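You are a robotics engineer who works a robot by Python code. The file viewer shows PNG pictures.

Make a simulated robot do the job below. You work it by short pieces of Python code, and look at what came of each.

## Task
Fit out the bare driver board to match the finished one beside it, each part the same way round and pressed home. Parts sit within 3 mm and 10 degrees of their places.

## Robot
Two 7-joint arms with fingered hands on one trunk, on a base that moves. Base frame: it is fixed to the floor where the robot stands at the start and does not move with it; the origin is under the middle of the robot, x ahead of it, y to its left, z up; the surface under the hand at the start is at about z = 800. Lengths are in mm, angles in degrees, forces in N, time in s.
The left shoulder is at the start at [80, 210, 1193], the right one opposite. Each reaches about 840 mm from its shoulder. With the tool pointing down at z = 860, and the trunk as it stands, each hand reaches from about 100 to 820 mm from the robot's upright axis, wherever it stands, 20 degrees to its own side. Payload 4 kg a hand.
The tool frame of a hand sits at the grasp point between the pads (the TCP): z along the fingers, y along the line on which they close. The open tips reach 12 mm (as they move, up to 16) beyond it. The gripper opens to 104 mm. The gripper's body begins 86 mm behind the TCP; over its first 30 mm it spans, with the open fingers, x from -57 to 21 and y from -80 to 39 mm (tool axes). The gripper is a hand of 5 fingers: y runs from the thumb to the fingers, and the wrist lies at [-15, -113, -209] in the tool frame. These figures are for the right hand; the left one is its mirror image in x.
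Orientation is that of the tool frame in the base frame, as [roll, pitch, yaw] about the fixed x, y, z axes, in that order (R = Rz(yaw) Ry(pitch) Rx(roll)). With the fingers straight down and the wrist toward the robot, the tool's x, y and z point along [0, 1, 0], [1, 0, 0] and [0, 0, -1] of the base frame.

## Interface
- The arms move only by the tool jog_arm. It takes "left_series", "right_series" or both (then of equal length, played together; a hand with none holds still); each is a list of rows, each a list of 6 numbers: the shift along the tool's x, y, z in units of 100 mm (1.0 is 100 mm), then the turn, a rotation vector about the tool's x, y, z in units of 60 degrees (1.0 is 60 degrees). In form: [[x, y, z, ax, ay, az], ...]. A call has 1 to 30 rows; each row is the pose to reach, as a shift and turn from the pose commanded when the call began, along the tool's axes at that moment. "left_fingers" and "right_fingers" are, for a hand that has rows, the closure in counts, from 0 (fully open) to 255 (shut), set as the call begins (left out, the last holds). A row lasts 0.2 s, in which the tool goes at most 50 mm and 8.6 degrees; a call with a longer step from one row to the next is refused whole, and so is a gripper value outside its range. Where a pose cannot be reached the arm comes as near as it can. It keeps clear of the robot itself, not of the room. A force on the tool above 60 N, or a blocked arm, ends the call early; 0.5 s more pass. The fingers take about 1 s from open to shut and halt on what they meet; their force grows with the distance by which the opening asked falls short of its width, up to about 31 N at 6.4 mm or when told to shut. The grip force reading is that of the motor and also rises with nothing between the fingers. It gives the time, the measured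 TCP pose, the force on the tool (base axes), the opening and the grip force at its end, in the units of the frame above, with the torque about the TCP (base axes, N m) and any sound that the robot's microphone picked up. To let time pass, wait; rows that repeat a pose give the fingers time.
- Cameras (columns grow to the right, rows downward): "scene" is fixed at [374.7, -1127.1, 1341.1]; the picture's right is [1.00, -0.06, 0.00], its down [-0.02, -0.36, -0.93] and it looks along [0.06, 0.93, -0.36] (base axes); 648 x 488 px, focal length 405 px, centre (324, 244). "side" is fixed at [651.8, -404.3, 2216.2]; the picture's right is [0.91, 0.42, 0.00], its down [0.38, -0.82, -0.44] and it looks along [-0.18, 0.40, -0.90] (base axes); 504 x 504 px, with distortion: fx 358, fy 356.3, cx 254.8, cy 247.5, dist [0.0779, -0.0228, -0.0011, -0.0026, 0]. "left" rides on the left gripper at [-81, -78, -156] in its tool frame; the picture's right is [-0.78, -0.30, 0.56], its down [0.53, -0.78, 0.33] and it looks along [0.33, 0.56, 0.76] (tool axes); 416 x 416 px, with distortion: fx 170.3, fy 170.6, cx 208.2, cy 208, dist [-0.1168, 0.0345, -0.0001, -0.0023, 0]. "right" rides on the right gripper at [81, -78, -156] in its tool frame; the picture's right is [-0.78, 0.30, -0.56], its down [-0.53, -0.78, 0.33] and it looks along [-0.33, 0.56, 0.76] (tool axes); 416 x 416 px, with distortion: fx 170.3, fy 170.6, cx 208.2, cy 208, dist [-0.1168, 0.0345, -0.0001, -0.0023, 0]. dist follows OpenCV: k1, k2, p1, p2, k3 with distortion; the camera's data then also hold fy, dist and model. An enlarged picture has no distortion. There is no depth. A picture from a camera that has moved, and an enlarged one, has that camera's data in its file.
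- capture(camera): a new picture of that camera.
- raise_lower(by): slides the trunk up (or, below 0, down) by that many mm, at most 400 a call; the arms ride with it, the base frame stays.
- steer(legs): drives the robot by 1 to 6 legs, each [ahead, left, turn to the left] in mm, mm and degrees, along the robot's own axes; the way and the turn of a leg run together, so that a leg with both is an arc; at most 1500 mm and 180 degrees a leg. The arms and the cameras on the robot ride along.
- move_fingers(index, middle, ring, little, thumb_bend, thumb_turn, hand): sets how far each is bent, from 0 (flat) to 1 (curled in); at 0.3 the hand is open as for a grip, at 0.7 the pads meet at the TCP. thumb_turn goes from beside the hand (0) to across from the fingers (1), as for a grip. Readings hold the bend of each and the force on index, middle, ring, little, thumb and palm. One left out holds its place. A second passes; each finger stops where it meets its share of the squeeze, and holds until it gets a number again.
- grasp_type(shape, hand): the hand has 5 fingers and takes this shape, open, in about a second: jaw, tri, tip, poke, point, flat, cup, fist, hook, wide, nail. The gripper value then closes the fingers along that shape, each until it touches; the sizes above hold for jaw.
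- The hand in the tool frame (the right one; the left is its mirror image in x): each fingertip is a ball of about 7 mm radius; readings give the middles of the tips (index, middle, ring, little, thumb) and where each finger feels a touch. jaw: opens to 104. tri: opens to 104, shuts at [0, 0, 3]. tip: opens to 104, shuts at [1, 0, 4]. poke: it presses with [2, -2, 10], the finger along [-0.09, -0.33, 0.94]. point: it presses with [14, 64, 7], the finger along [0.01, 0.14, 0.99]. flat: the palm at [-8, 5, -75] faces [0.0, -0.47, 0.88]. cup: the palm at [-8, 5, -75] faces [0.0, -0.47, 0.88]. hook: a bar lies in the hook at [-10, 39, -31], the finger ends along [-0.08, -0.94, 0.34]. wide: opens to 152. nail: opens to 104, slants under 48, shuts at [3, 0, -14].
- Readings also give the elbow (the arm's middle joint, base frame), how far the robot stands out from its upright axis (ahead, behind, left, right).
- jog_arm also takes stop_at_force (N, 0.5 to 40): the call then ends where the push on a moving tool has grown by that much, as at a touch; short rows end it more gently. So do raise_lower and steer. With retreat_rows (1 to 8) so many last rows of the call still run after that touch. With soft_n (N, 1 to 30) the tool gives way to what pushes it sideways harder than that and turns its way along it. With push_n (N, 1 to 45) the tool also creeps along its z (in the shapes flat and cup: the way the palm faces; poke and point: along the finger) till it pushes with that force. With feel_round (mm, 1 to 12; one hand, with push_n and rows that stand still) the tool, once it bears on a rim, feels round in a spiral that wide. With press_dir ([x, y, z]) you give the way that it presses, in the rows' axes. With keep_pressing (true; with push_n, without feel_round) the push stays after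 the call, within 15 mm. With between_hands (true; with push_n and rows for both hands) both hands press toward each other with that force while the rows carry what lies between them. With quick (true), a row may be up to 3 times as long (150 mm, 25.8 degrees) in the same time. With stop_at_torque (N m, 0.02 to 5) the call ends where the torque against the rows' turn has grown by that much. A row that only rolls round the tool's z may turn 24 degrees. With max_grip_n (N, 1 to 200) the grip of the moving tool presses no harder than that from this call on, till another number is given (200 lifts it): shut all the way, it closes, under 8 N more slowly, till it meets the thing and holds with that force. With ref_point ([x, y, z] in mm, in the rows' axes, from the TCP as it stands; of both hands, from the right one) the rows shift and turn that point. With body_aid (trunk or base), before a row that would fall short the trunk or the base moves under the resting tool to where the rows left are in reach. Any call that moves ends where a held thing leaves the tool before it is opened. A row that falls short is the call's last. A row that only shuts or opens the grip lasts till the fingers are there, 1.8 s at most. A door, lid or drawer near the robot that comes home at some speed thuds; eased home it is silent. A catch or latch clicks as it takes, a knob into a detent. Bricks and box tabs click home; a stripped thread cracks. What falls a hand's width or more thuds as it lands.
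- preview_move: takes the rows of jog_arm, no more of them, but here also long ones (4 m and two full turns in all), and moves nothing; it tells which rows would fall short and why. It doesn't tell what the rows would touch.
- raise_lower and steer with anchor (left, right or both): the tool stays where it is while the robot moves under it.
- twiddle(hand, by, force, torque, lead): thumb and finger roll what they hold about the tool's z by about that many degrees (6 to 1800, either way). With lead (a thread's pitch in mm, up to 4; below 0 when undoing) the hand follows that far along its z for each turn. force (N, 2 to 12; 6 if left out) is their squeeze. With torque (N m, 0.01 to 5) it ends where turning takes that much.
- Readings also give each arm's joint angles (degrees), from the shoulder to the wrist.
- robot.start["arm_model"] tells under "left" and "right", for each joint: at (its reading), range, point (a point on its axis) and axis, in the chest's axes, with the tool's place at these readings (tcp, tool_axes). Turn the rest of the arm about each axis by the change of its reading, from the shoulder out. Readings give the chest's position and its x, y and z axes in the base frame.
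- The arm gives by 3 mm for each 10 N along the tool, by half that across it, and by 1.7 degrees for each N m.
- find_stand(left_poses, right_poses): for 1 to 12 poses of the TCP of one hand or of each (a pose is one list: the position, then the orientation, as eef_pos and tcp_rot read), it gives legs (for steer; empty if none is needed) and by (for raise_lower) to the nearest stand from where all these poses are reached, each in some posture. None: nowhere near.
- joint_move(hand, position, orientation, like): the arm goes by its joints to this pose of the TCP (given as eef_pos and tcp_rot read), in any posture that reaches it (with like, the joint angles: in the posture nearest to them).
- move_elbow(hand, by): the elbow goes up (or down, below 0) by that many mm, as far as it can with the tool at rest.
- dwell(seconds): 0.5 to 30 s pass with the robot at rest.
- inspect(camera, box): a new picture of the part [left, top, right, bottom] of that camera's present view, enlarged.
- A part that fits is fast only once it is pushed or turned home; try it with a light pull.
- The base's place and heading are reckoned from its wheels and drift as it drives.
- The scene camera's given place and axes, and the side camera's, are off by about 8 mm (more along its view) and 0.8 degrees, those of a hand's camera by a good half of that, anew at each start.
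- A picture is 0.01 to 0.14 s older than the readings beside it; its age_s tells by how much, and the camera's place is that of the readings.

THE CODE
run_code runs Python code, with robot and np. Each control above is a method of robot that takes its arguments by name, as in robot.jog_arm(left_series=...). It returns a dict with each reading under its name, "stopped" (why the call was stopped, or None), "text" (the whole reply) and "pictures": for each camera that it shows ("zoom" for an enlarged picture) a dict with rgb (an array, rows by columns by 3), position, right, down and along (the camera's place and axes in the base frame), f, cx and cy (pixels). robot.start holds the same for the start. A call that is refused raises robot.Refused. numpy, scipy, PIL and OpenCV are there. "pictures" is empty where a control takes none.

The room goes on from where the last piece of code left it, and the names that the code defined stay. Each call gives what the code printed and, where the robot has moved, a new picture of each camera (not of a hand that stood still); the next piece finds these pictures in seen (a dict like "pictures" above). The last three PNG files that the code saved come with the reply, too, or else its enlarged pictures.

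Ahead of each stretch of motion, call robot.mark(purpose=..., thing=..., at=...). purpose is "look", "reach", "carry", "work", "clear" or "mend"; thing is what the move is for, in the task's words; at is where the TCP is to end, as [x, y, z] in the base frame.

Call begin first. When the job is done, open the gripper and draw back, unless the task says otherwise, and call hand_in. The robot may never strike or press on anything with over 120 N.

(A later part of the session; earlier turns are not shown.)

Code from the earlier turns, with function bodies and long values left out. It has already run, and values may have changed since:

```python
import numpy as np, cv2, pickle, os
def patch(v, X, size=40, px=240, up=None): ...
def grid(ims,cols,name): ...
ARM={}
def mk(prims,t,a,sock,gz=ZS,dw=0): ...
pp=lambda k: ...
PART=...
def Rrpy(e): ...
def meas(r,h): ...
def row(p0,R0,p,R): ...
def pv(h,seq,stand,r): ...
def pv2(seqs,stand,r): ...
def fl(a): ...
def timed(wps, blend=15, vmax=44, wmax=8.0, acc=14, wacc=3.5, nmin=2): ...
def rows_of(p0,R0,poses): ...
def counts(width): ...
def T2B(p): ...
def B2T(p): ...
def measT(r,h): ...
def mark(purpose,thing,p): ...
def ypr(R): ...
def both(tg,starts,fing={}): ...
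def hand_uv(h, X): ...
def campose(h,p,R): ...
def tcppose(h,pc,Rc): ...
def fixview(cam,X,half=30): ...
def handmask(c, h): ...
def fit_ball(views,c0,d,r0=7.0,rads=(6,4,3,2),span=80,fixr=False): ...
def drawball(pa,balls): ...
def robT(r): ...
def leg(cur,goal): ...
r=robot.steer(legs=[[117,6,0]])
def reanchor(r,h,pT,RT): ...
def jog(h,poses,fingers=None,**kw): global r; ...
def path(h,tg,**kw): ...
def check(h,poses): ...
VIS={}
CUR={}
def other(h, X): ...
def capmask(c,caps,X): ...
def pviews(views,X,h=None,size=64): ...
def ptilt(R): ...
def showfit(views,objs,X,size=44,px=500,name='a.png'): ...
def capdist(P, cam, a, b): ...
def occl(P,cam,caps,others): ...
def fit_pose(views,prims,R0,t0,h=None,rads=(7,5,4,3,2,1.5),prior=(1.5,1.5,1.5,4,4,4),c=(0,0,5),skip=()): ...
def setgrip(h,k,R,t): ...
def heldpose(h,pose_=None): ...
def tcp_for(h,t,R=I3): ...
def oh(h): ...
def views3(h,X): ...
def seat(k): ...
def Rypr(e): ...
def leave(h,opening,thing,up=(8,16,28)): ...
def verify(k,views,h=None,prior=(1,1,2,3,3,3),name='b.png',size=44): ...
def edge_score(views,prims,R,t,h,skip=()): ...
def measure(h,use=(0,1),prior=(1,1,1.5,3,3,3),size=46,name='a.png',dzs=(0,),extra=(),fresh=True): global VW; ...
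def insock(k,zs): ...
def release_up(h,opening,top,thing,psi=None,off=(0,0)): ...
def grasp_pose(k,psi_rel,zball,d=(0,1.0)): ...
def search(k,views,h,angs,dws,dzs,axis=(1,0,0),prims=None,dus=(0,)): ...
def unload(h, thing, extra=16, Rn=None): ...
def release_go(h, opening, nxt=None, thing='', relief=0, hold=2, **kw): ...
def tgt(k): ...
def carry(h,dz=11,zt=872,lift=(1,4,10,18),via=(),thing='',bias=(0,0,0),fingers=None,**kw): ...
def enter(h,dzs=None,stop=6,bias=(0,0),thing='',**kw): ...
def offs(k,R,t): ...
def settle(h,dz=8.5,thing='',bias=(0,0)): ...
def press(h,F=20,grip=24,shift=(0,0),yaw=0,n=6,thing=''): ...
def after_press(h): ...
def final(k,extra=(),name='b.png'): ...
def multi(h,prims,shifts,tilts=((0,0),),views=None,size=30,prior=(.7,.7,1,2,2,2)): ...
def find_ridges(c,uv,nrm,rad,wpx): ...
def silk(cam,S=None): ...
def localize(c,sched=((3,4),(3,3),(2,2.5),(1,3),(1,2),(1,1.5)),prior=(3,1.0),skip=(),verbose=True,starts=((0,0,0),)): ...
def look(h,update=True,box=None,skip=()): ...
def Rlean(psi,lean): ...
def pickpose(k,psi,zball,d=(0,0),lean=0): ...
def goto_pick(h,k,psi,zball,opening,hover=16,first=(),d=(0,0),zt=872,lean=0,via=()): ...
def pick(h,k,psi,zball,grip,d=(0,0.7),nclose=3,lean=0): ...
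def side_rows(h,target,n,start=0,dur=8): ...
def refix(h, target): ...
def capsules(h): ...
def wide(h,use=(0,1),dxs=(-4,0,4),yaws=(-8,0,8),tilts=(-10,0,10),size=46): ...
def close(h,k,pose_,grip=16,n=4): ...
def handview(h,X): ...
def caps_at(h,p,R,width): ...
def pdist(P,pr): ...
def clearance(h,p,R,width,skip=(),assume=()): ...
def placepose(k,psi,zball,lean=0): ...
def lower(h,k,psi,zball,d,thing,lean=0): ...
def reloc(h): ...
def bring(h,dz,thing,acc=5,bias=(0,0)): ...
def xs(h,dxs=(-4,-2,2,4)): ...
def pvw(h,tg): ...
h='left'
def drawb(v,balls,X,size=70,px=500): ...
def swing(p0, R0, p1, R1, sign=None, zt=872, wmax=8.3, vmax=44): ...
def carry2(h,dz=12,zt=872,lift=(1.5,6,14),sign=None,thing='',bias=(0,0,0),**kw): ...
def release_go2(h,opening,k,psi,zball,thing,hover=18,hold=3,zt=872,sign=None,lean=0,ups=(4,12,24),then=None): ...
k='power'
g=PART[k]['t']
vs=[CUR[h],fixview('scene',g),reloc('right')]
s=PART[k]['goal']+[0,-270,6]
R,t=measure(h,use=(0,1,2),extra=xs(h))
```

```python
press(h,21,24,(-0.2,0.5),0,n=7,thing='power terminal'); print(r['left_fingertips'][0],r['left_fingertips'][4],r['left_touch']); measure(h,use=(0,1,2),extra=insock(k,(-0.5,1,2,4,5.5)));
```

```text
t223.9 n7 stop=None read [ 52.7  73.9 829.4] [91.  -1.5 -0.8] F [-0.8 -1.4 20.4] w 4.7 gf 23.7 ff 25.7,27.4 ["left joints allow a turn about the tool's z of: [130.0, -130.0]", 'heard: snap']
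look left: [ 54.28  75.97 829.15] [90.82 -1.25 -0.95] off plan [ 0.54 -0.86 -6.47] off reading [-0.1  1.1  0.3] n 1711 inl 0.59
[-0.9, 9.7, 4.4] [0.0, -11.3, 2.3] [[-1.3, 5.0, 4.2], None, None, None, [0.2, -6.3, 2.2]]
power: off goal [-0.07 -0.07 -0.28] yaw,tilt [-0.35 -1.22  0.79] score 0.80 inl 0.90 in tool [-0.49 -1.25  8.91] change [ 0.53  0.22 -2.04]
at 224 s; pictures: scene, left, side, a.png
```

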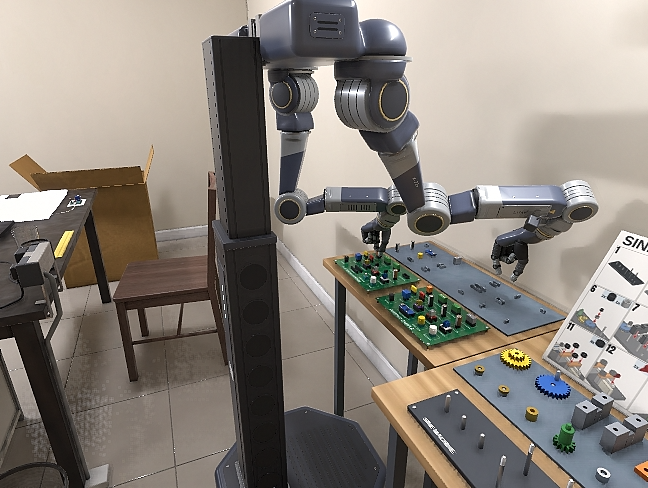

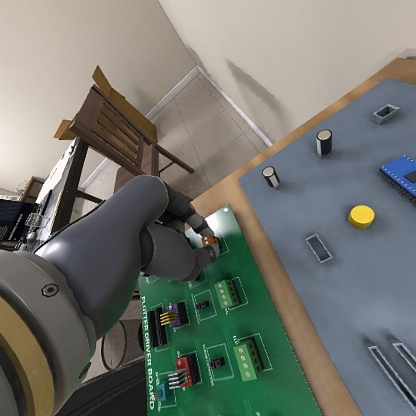

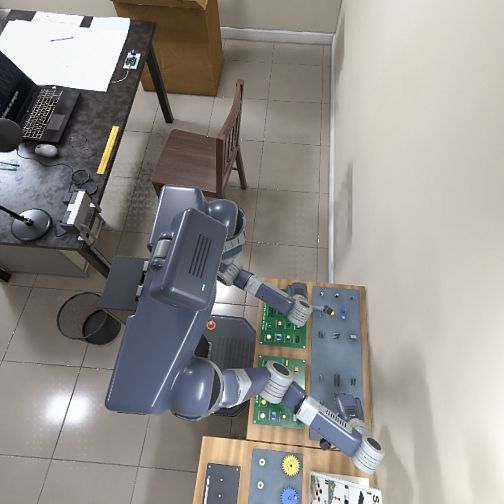

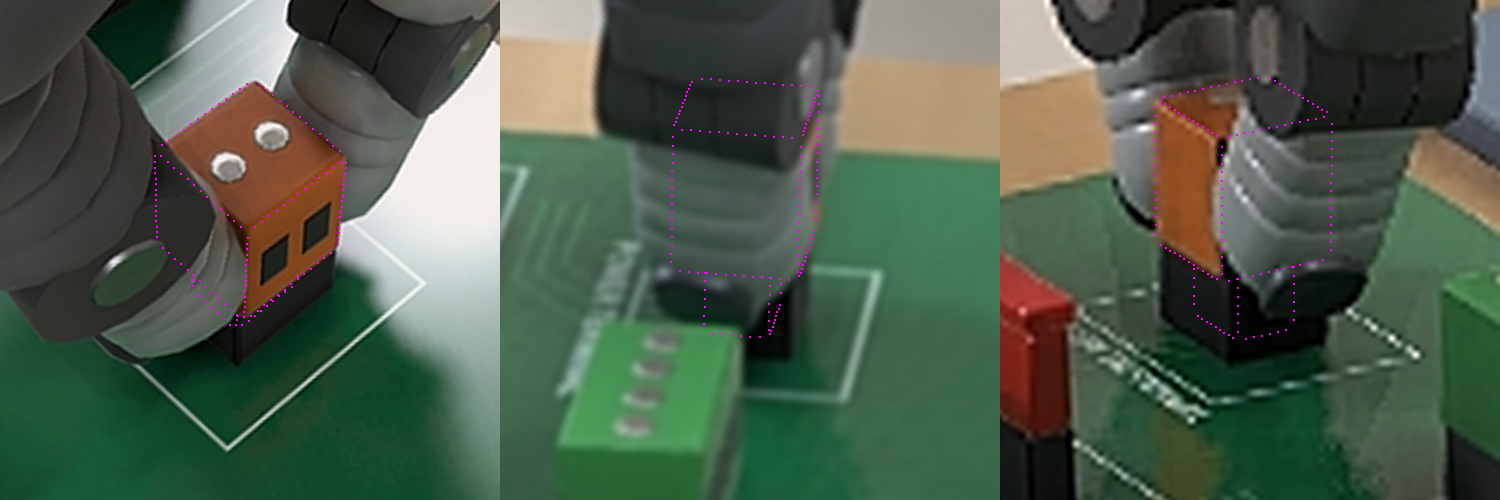

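```python
seat('power')
release_go2(h,34,'t_fe',0,9,'grey terminal',hover=19,zt=874,then=[(265,-55,826,0),(265,-55,872,0),(160,-70,872,-45),(55,-84,860,-92),(55,-84,828,-92)])
k='t_fe'; g=PART[k]['t']; vs=[CUR[h],fixview('scene',g),reloc('right')]
verify(k,vs,h,name='a.png'); vs2=final('power')
s=PART[k]['goal']+[0,-270,6]
grid([patch(vs[0],g+[0,0,6],36,400),patch(vs[1],g+[0,0,6],36,400),patch(vs[2],g+[0,0,6],36,400),patch(handview('right',s),s,36,400)],4,'c.png')
```

```text
Traceback (most recent call last):
  File "code157", line 2, in <module>
    release_go2(h,34,'t_fe',0,9,'grey terminal',hover=19,zt=874,then=[(265,-55,826,0),(265,-55,872,0),(160,-70,872,-45),(55,-84,860,-92),(55,-84,828,-92)])
    ~~~~~~~~~~~^^^^^^^^^^^^^^^^^^^^^^^^^^^^^^^^^^^^^^^^^^^^^^^^^^^^^^^^^^^^^^^^^^^^^^^^^^^^^^^^^^^^^^^^^^^^^^^^^^^^^^^^^^^^^^^^^^^^^^^^^^^^^^^^^^^^^^^^^^^^
  File "code150", line 9, in release_go2
    if not t.startswith('every row'): raise RuntimeError('then: '+t)
                                      ^^^^^^^^^^^^^^^^^^^^^^^^^^^^^^
RuntimeError: then: left hand would fall short: row 9, 10 (row 9: joint 7 at its end (1 is at the shoulder); short by 30.0 mm and 91.0 degrees; another posture of the arm reaches the last pose; with body_aid the robot looks for a place from which the rows are in reach)
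at 224 s; pictures: scene, side
```

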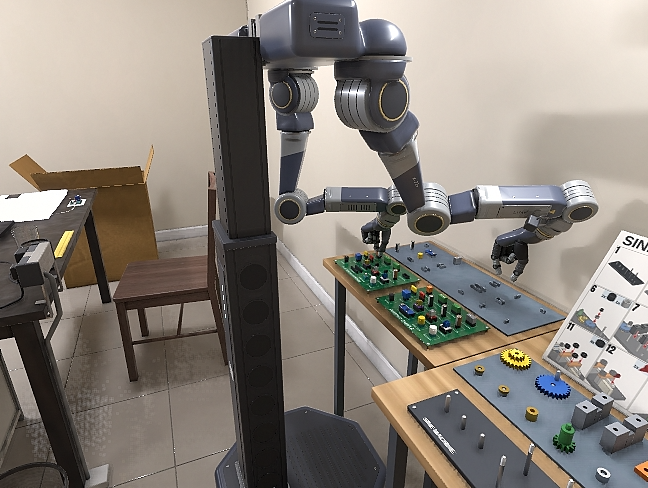

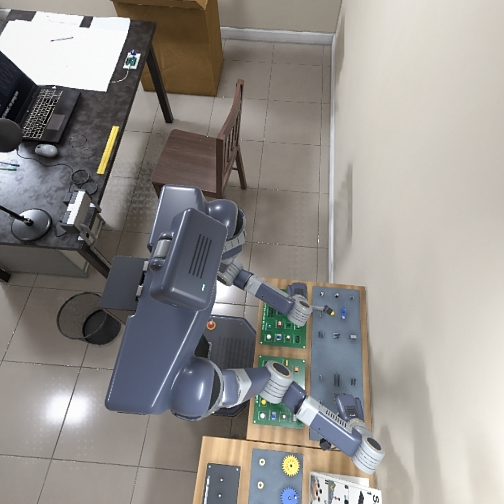

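```python
print(r['left_joint angles'],ARM['left']['rng'])
def pv1(name,tg,h='left'):
    print(name,'->',pvw(h,tg)[0][:170])
up=[(55,75,872,91)]
pv1('t_fe direct',up+[(160,10,874,45),(265,-55,860,0),(265,-55,826,0),(265,-55,872,0),(55,-84,872,-92),(55,-84,828,-92)])
pv1('t_fe turn first',up+[(265,-55,860,0),(265,-55,826,0),(265,-55,872,0),(230,-55,872,-92),(55,-84,872,-92),(55,-84,828,-92)])
pv1('t_fe move first',up+[(265,-55,860,0),(265,-55,826,0),(265,-55,872,0),(55,-84,872,0),(55,-84,872,-92),(55,-84,828,-92)])
pv1('t_fe early turn',up+[(120,60,872,0),(265,-55,860,0),(265,-55,826,0),(265,-55,872,0),(55,-84,872,-92),(55,-84,828,-92)])
pv1('t_fe width 90->0',up+[(265,-55,860,90,12),(265,-55,826,90,12),(265,-55,872,90,12),(55,-84,872,0,12),(55,-84,828,0,12)])
pv1('proc',up+[(140,56,872,0),(231,37,870,-92),(231,37,819,-92),(231,37,870,-92),(90,25,870,0),(-56,15,870,90),(-56,15,826,90)])
pv1('cap1',up+[(145,105,872,45),(145,105,826,45),(145,105,872,45),(18,20,872,-45),(18,20,830,-45),(18,20,872,-45),(265,-55,860,0),(265,-55,826,0),(265,-55,872,0),(55,-84,872,-92),(55,-84,828,-92)])
```

```text
[-56.1, 1.2, 28.4, 89.6, -35.7, -107.3, 113.3] [[-107.  107.]
 [ -66.  124.]
 [-147.  147.]
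 [   2.  147.]
 [-164.  164.]
 [-115.  115.]
 [-172.  172.]]
t_fe direct -> left hand would fall short: row 6, 7 (row 6: joint 7 at its end (1 is at the shoulder); short by 79.0 mm and 101.0 degrees; another posture of the arm reaches the last po
t_fe turn first -> left hand would fall short: row 5, 6, 7 (row 5: joint 4 at its end (1 is at the shoulder); short by 20.0 mm and 162.0 degrees; another posture of the arm reaches the last
t_fe move first -> left hand would fall short: row 6 (row 6: the arm would meet the other arm; short by 0.0 mm and 214.0 degrees; another posture of the arm reaches the last pose; with body
t_fe early turn -> left hand would fall short: row 6, 7 (row 6: joint 7 at its end (1 is at the shoulder); short by 79.0 mm and 101.0 degrees; another posture of the arm reaches the last po
t_fe width 90->0 -> left hand would fall short: row 2, 3, 4 (row 2: joint 4 at its end (1 is at the shoulder); short by 24.0 mm and 1.0 degrees; another posture of the arm reaches the last p
proc -> left hand would fall short: row 3, 4, 5, 6 (row 3: joint 7 at its end (1 is at the shoulder); short by 34.0 mm and 93.0 degrees; another posture of the arm reaches the la
cap1 -> left hand would fall short: row 11, 12 (row 11: joint 7 at its end (1 is at the shoulder); short by 78.0 mm and 101.0 degrees; another posture of the arm reaches the last
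at 224 s; pictures: scene, side
```

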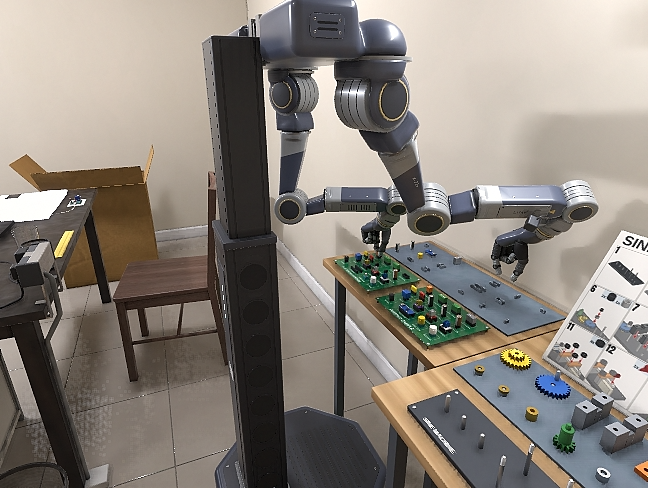

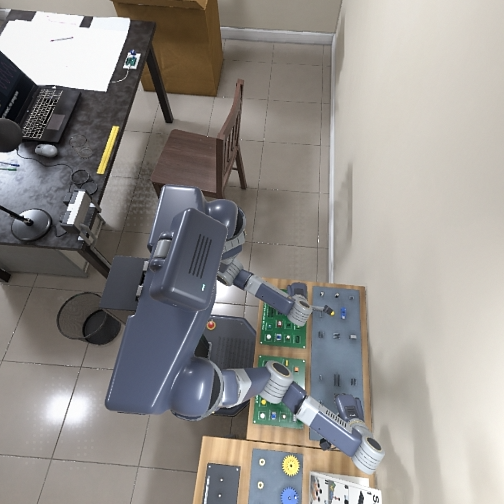

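```python
def rows_of(p0,R0,poses):
    out=[]; prev=np.zeros(3)
    for p,R in poses:
        q=np.array(row(p0,R0,p,R),float); v=q[3:]*60; a=np.linalg.norm(v)
        if a>1e-6:
            alt=v/a*(a-360)
            if np.linalg.norm(alt-prev)<np.linalg.norm(v-prev): v=alt
        prev=v; q[3:]=v/60; out.append(fl(q))
    return out
pv1('t_fe direct',up+[(160,10,874,45),(265,-55,860,0),(265,-55,826,0),(265,-55,872,0),(55,-84,872,-92),(55,-84,828,-92)])
pv1('proc',up+[(140,56,872,0),(231,37,870,-92),(231,37,819,-92),(231,37,870,-92),(90,25,870,0),(-56,15,870,90),(-56,15,826,90)])
pv1('all',up+[(265,-55,860,0),(265,-55,826,0),(265,-55,872,0),(55,-84,872,-92),(55,-84,828,-92),(55,-84,872,-92),(231,37,870,-92),(231,37,819,-92),(231,37,870,-92),(90,25,870,0),(-56,15,870,92),(-56,15,826,92),(-56,15,870,92),(145,105,872,45),(145,105,826,45),(145,105,872,45),(18,20,872,-45),(18,20,830,-45)])
```

```text
t_fe direct -> every row is in reach
proc -> every row is in reach
all -> every row is in reach
at 224 s; pictures: scene, side
```

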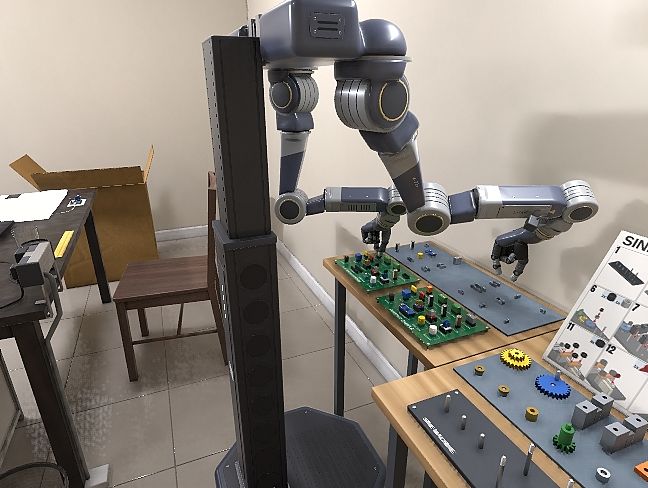

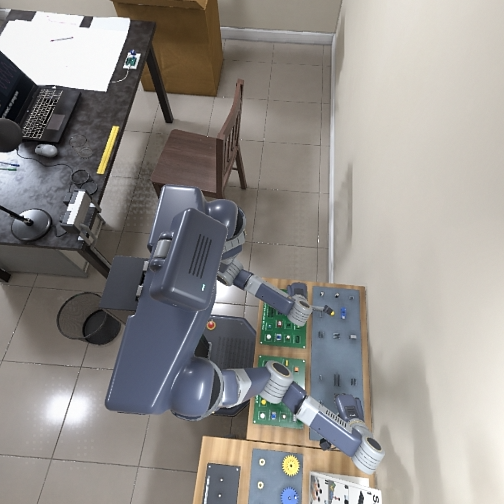

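```python
release_go2(h,34,'t_fe',0,9,'grey terminal',hover=19,zt=874,then=[(265,-55,826,0),(265,-55,872,0),(160,-70,872,-45),(55,-84,860,-92),(55,-84,828,-92)])
k='t_fe'; g=PART[k]['t']; vs=[CUR[h],fixview('scene',g),reloc('right')]
verify(k,vs,h,name='a.png'); vs2=final('power')
s=PART[k]['goal']+[0,-270,6]
grid([patch(vs[0],g+[0,0,6],36,400),patch(vs[1],g+[0,0,6],36,400),patch(vs[2],g+[0,0,6],36,400),patch(handview('right',s),s,36,400)],4,'c.png')
```

```text
t228.4 n20 stop=None read [263.3 -54.5 846.9] [0.4 0.  0.2] F [ 0.3  0.4 -0.6] w 32.8 gf 0.0 ff 0.1,0.0 ["left joints allow a turn about the tool's z of: [110.0, -90.0]"]
look left: [265.41 -54.49 846.53] [ 0.19  0.13 -0.03] off plan [0.41 0.51 0.83] off reading [ 0.4 -1.   0.2] n 773 inl 0.80
t_fe: moved [ 0.06  0.04 -0.03] yaw,tilt [89.61  0.29 -0.89] inl 0.86 sd [0.07 0.08 0.08 0.37 0.31 0.27]
power: moved [ 0.24  0.41 -0.49] yaw,tilt [-0.77  0.56 -1.2 ] inl 0.80 sd [0.06 0.14 0.09 0.66 0.5  0.57]
at 228 s; pictures: scene, left, side, a.png, b.png, c.png
```

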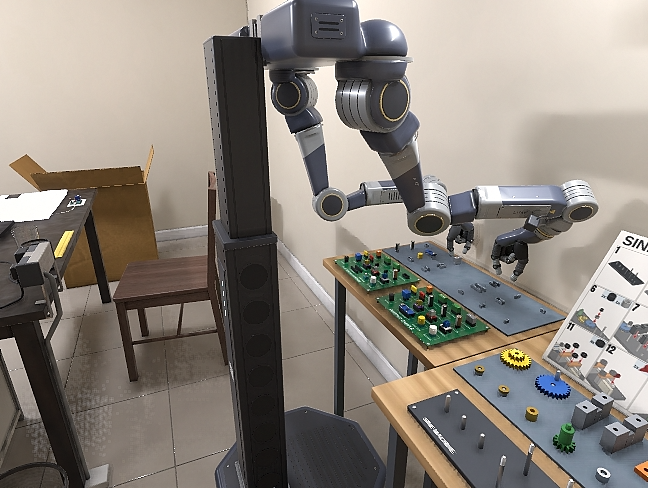

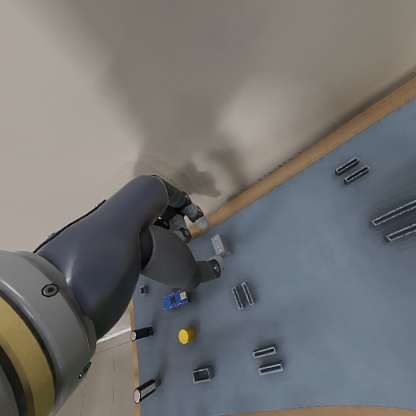

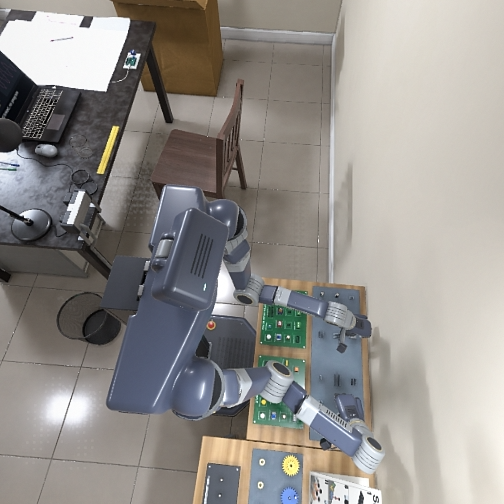

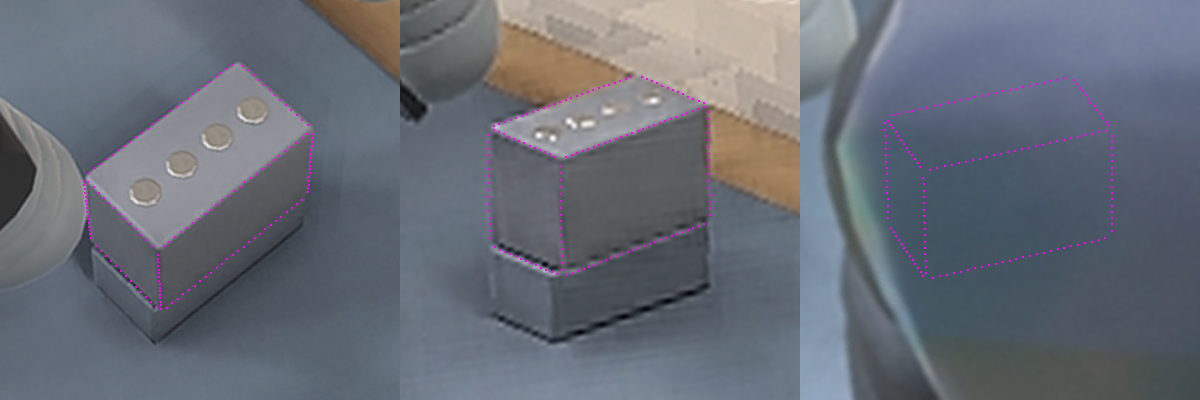

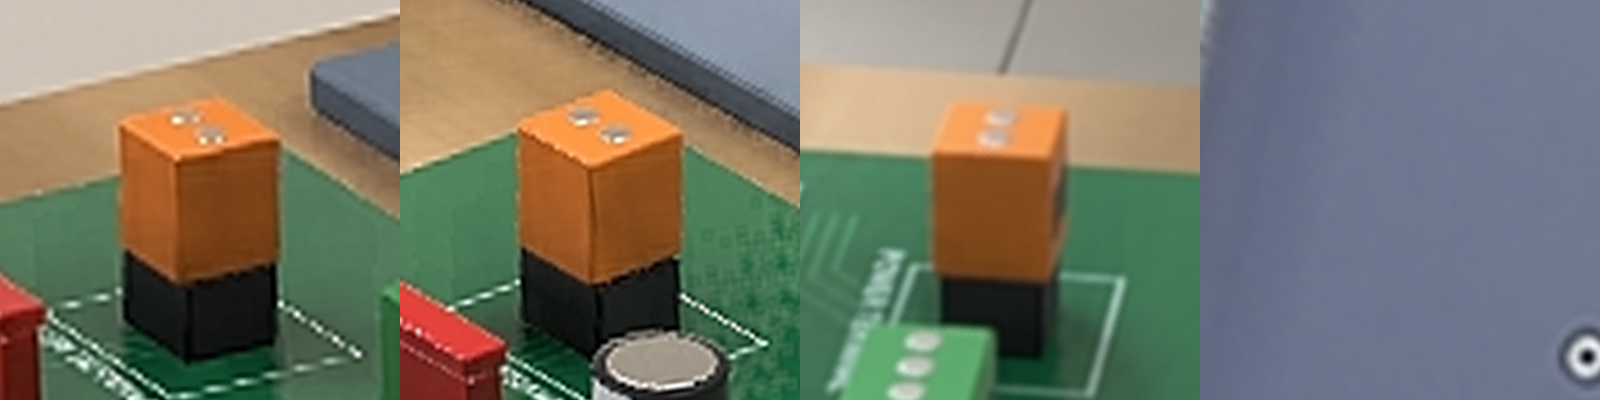

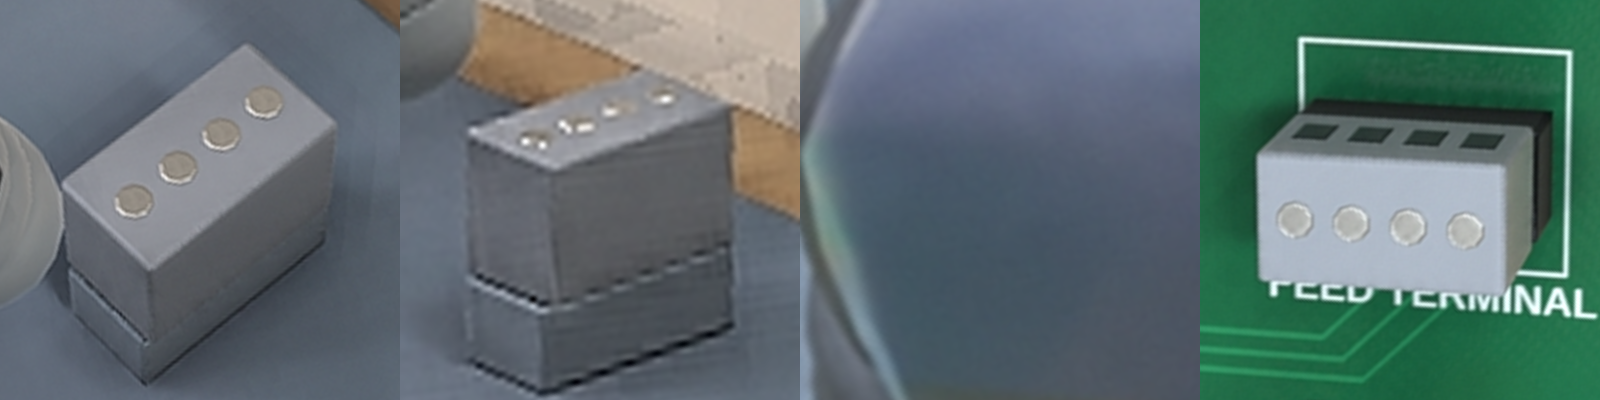

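```python
pg,Rg=lower(h,k,0,8.8,(0,0.5),'grey terminal')
if np.linalg.norm(VIS[h][0]-pg)<2.2: 
    close(h,k,(pg,Rg),13); measure(h,use=(0,2))
```

```text
t229.4 n4 stop=None read [264.7 -55.1 827.4] [0.4 0.  0.1] F [-0.  -0.3 -0.6] w 32.8 gf 0.2 ff 0.1,0.1 ["left joints allow a turn about the tool's z of: [110.0, -90.0]"]
look left: [264.94 -54.91 826.78] [ 0.23  0.17 -0.06] off plan [-0.56  0.09  0.28] off reading [-1.4 -0.8 -0. ] n 649 inl 0.75
part in tool [-0.08  0.1  12.48] [0.0, 25.1, 5.7] [0.5, -25.1, 3.3]
t230.7 n4 stop=None read [265.5 -55.  827.4] [ 0.1 -0.2  0.2] F [-0.   0.2  0.5] w 18.3 gf 13.1 ff 10.5,10.0 ["left joints allow a turn about the tool's z of: [110.0, -90.0]"]
look left: [265.87 -55.02 826.65] [-0.14 -0.1  -0.14] off plan [ 0.37 -0.02  0.15] off reading [-1.3 -1.  -0.2] n 629 inl 0.76
[-0.3, 14.5, 3.8] [0.6, -18.0, 2.7] [[-0.5, 9.3, 4.5], None, None, None, [-0.6, -13.4, 2.7]]
t_fe: off goal [209.43  28.69  -5.97] yaw,tilt [88.96 -0.08 -2.32] score 0.72 inl 0.82 in tool [-0.26 -1.47 12.11] change [-0.31 -0.57 -0.23]
at 231 s; pictures: scene, left, side, a.png
```

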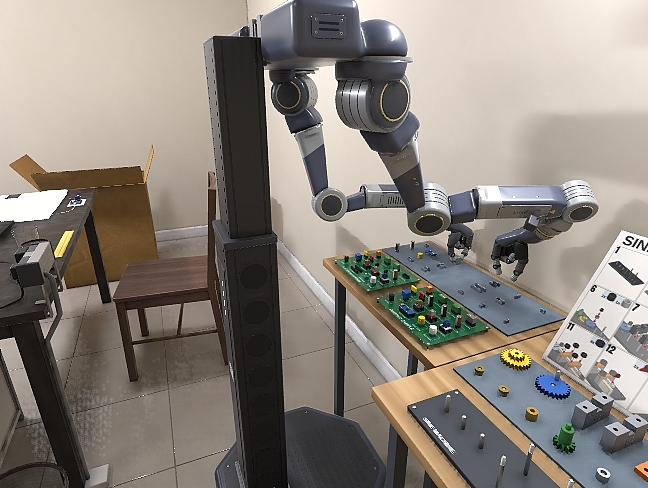

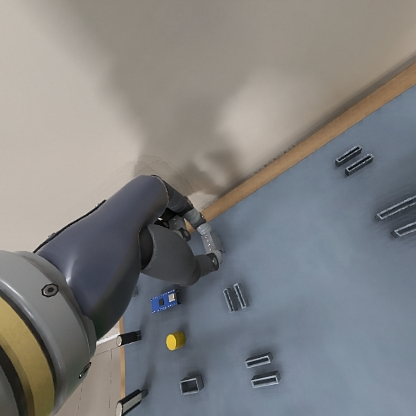

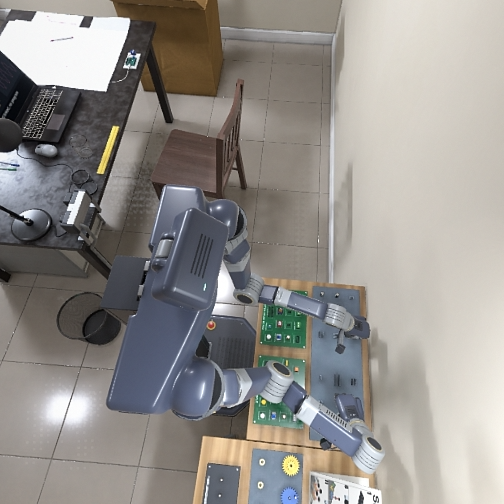

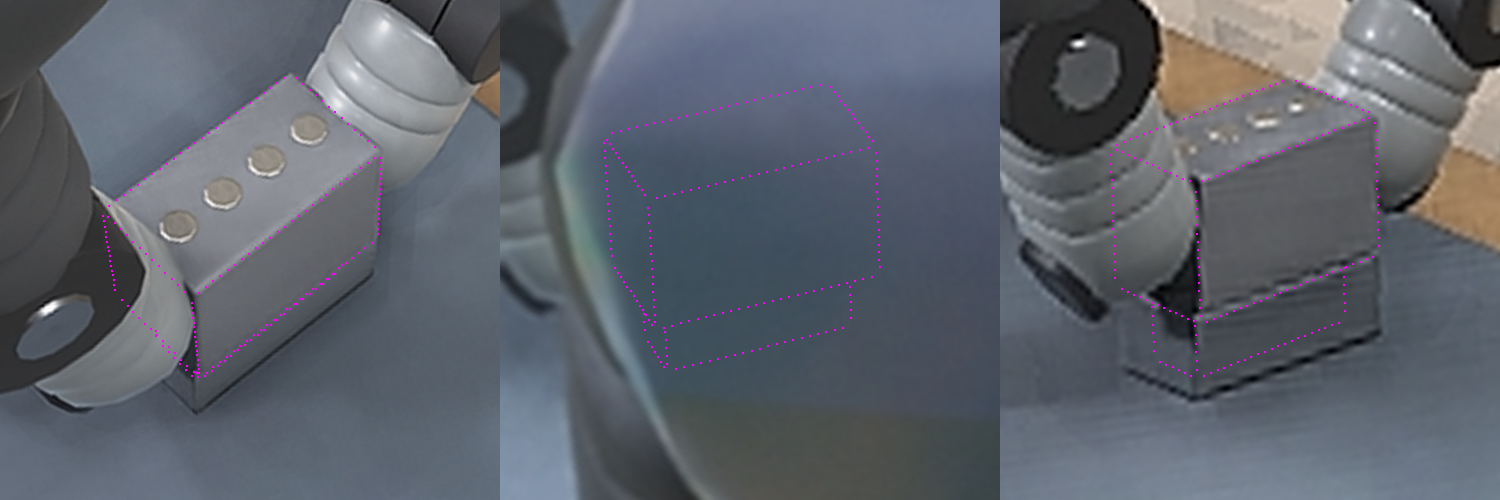

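```python
carry2(h,12.5,zt=874,lift=(1,6,14),sign=-1,thing='grey terminal'); measure(h,use=(0,1,2),extra=xs(h));
```

```text
t234.5 n17 stop=None read [ 54.5 -84.5 843.3] [-89.    2.2  -0.1] F [-0.1 -0.2  0.4] w 16.9 gf 12.9 ff 11.9,11.9 ["left joints allow a turn about the tool's z of: [60.0, -140.0]"]
look left: [ 54.88 -83.86 842.98] [-89.24   2.38  -0.14] off plan [-0.42  2.07 -2.07] off reading [-1.3 -0.3  0.3] n 5308 inl 0.69
[-0.3, 14.5, 3.8] [0.6, -18.0, 2.7]
t_fe: off goal [-0.24  2.5  10.45] yaw,tilt [-0.21  2.35 -0.8 ] score 0.63 inl 0.71 in tool [-0.06 -1.86 12.12] change [ 0.19 -0.39  0.01]
at 235 s; pictures: scene, left, side, a.png
```

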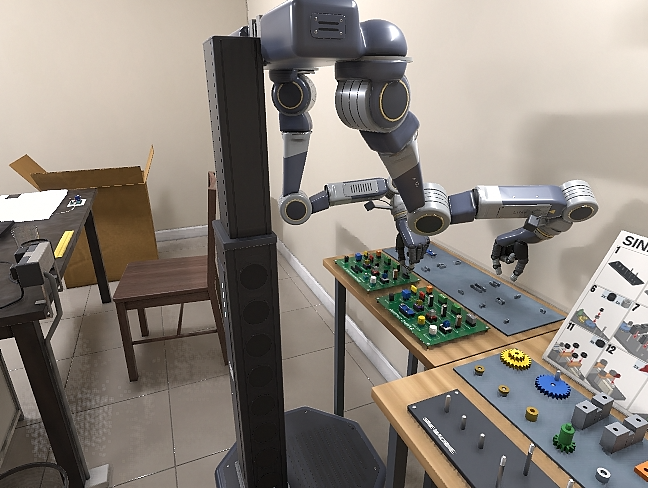

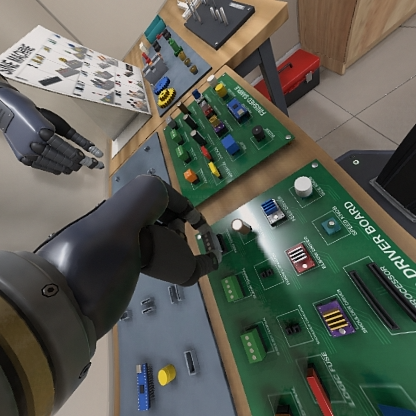

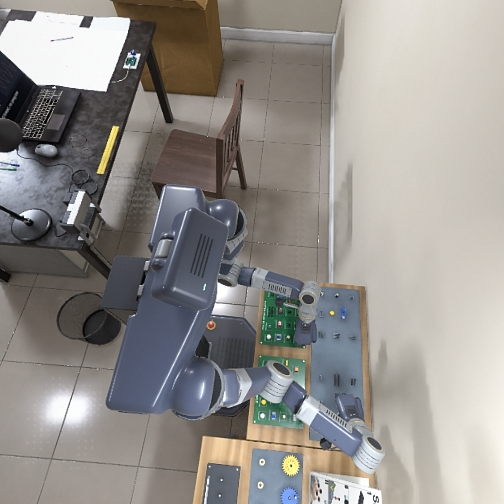

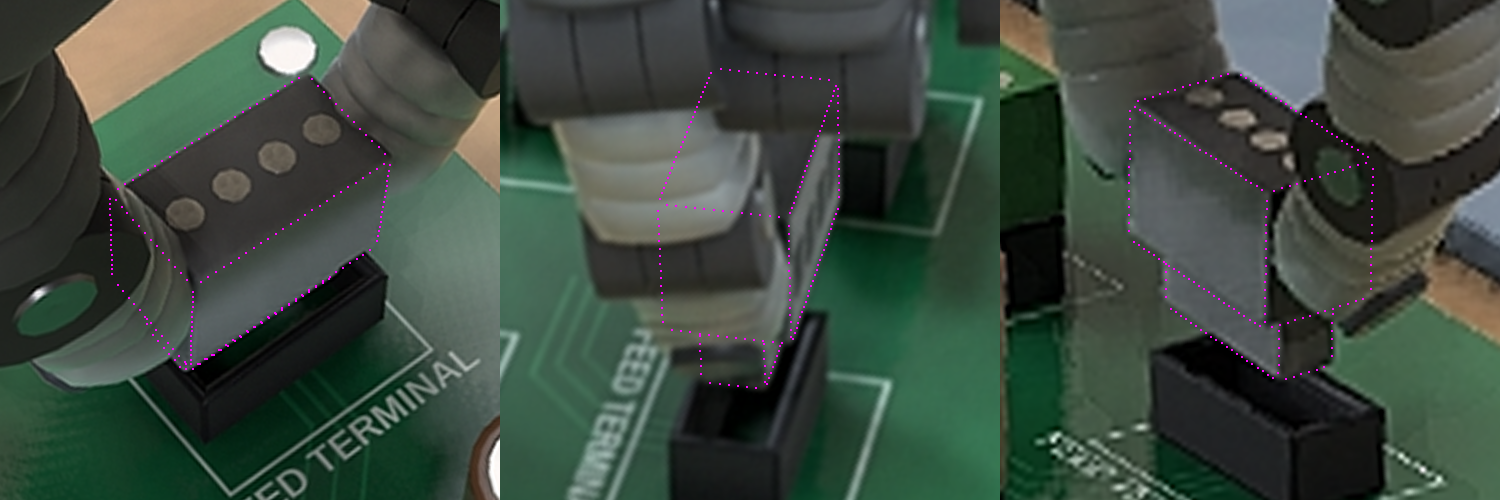

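```python
settle(h,8.7,'grey terminal'); R,t=measure(h,use=(0,1,2),extra=xs(h))
if np.abs((t-PART[k]['goal'])[:2]).max()<1.2 and np.abs(ptilt(R)).max()<2:
    z0=(t-PART[k]['goal'])[2]
    enter(h,dzs=[z for z in(8.6,7.5,6,4.5,3.7) if z<z0-0.4],stop=6,thing='grey terminal'); measure(h,use=(0,1,2),extra=insock(k,(4,5,6)))
```

```text
t235.1 n2 stop=None read [ 55.8 -87.7 843.7] [-89.   -0.   -0.5] F [ 0.9 -0.7 -0.5] w 16.9 gf 12.4 ff 11.9,11.9 ["left joints allow a turn about the tool's z of: [160.0, -140.0]"]
look left: [ 55.33 -86.38 842.89] [-89.21   0.14  -0.65] off plan [ 0.03 -0.52  1.57] off reading [-2.2  0.4 -0.2] n 5249 inl 0.69
t_fe: off goal [ 0.09 -0.5  10.35] yaw,tilt [-0.23  0.23 -0.16] score 0.64 inl 0.64 in tool [-0.08 -1.85 12.05] change [-0.02  0.01 -0.07]
t236.3 n5 stop=None read [ 54.3 -87.6 838.8] [-88.7  -0.3  -0.7] F [-0.1  1.5  4.6] w 16.9 gf 12.7 ff 12.1,13.4 ["left joints allow a turn about the tool's z of: [160.0, -140.0]"]
look left: [ 55.41 -86.67 837.86] [-88.86  -0.18  -0.83] off plan [ 0.12 -0.84  1.62] off reading [-0.6 -0.  -0.3] n 5241 inl 0.69
t_fe: off goal [-0.17 -0.68  5.95] yaw,tilt [0.15 1.09 1.59] score 0.60 inl 0.65 in tool [-0.38 -2.03 11.41] change [-0.3  -0.18 -0.64]
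at 236 s; pictures: scene, left, side, a.png
```

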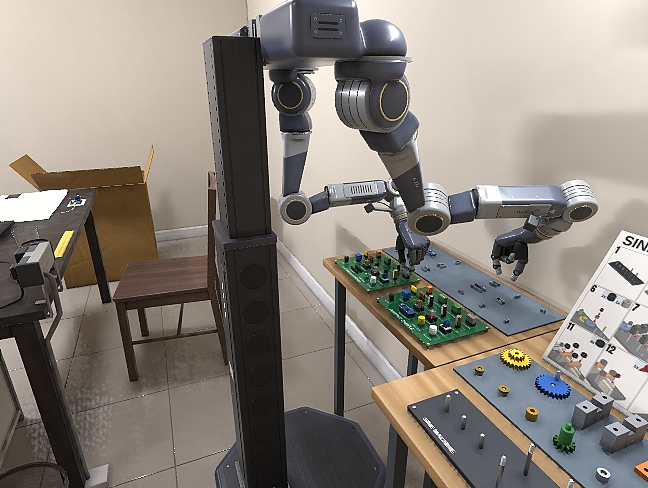

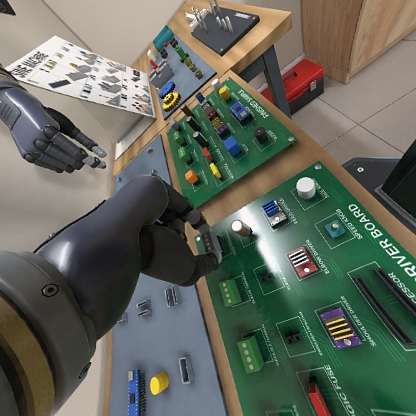

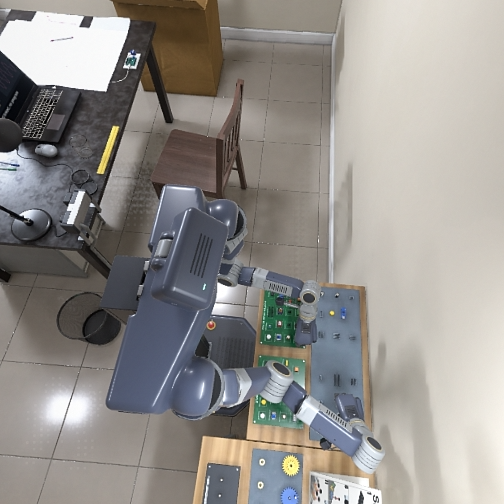

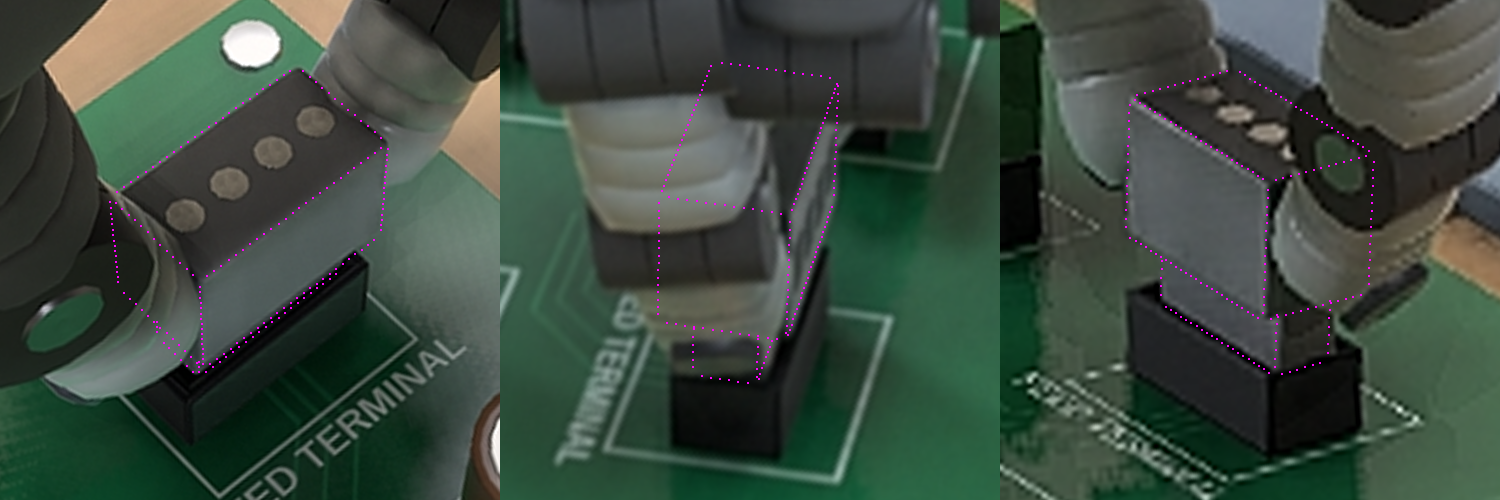

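```python
press(h,22,24,(-0.9,1.4),0,n=7,thing='grey terminal'); print(r['left_fingertips'][0],r['left_fingertips'][4],r['left_touch']); measure(h,use=(0,1,2),extra=insock(k,(-0.5,1,2,4,5.5)));
```

```text
t237.9 n7 stop=None read [ 54.4 -87.  830.4] [-88.7  -0.6  -0.3] F [-1.7  2.9 21.4] w 15.7 gf 23.7 ff 24.6,27.7 ["left joints allow a turn about the tool's z of: [150.0, -250.0]", 'heard: snap']
look left: [ 56.08 -86.22 829.8 ] [-88.85  -0.47  -0.52] off plan [ 1.69 -1.79 -6.45] off reading [-0.  -0.2 -0. ] n 4975 inl 0.68
[-1.5, 12.7, 4.1] [0.3, -17.6, 1.7] [[-1.4, 9.2, 4.3], None, None, None, [0.1, -12.8, 3.4]]
t_fe: off goal [ 0.13 -0.22  0.01] yaw,tilt [-1.3   0.22  0.59] score 0.72 inl 0.79 in tool [-0.82 -2.09  9.28] change [-0.44 -0.06 -2.13]
at 238 s; pictures: scene, left, side, a.png
```

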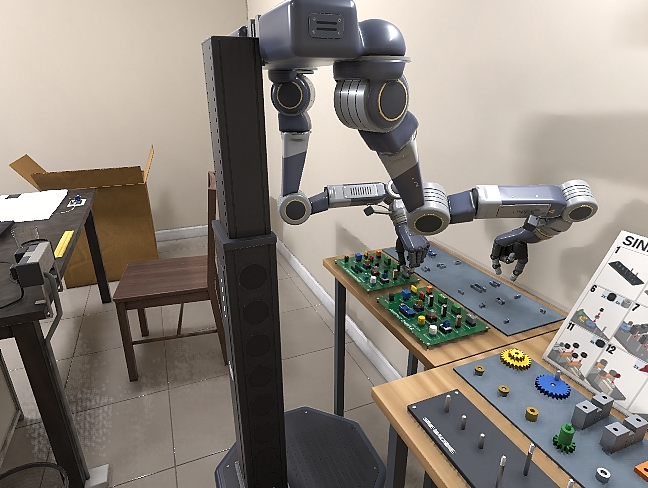

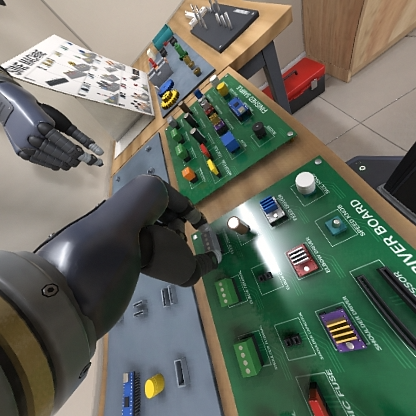

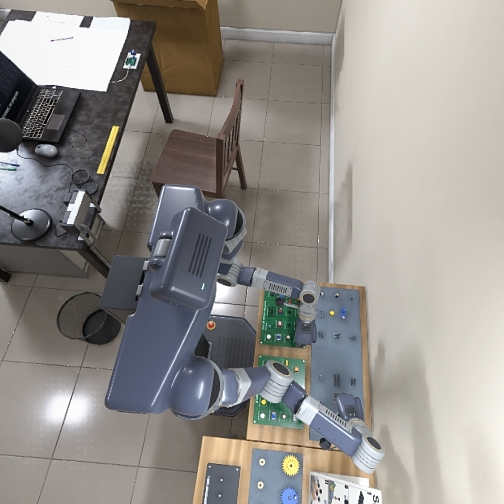

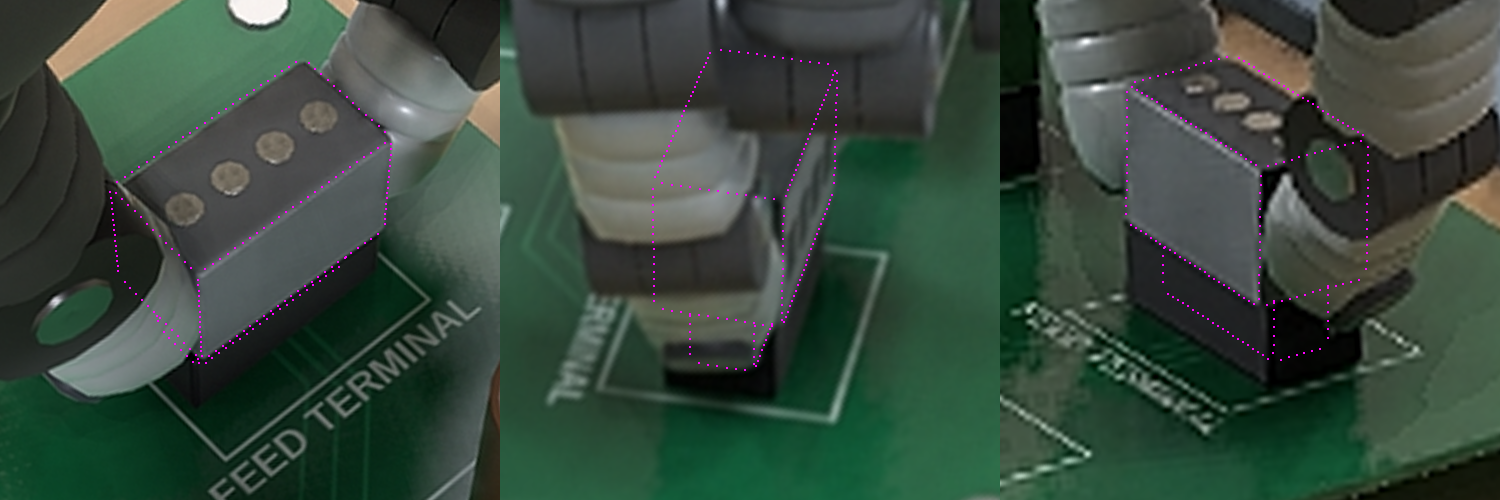

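```python
seat('t_fe')
release_go2(h,33,'proc',-92.2,6,'processor',hover=22,zt=872)
k='proc'; g=PART[k]['t']; vs=[CUR[h],fixview('scene',g),reloc('right'),fixview('side',g)]
PART[k]['prims']=[('box',0,0,2.9,4.5,17.8,43.7),('box',0,18.6,4.5,8.5,7.7,8.6),('box',0,-3,4.5,5.5,8,8)]
R,t=verify(k,vs[:3],h,name='a.png',size=56); vs2=final('t_fe')
grid([patch(v,g+[0,0,2],56,700) for v in vs[:2]],2,'c.png')
```

```text
t242.0 n16 stop=None read [228.2  35.4 845.9] [-92.   -0.3  -0.1] F [-0.  -0.3 -0.5] w 33.8 gf 0.1 ff 0.0,0.1 ["left joints allow a turn about the tool's z of: [50.0, -230.0]"]
look left: [230.53  36.37 844.57] [-92.32  -0.15  -0.17] off plan [-0.54 -0.53  0.57] off reading [ 0.6 -0.1 -0.7] n 2128 inl 0.72
proc: moved [0.11 0.12 0.19] yaw,tilt [177.82   0.35  -0.95] inl 0.64 sd [0.03 0.03 0.04 0.14 0.28 0.1 ]
t_fe: moved [ 0.08 -0.04 -0.27] yaw,tilt [-1.31  1.02  0.16] inl 0.82 sd [0.04 0.08 0.06 0.29 0.29 0.24]
at 242 s; pictures: scene, left, side, a.png, b.png, c.png
```

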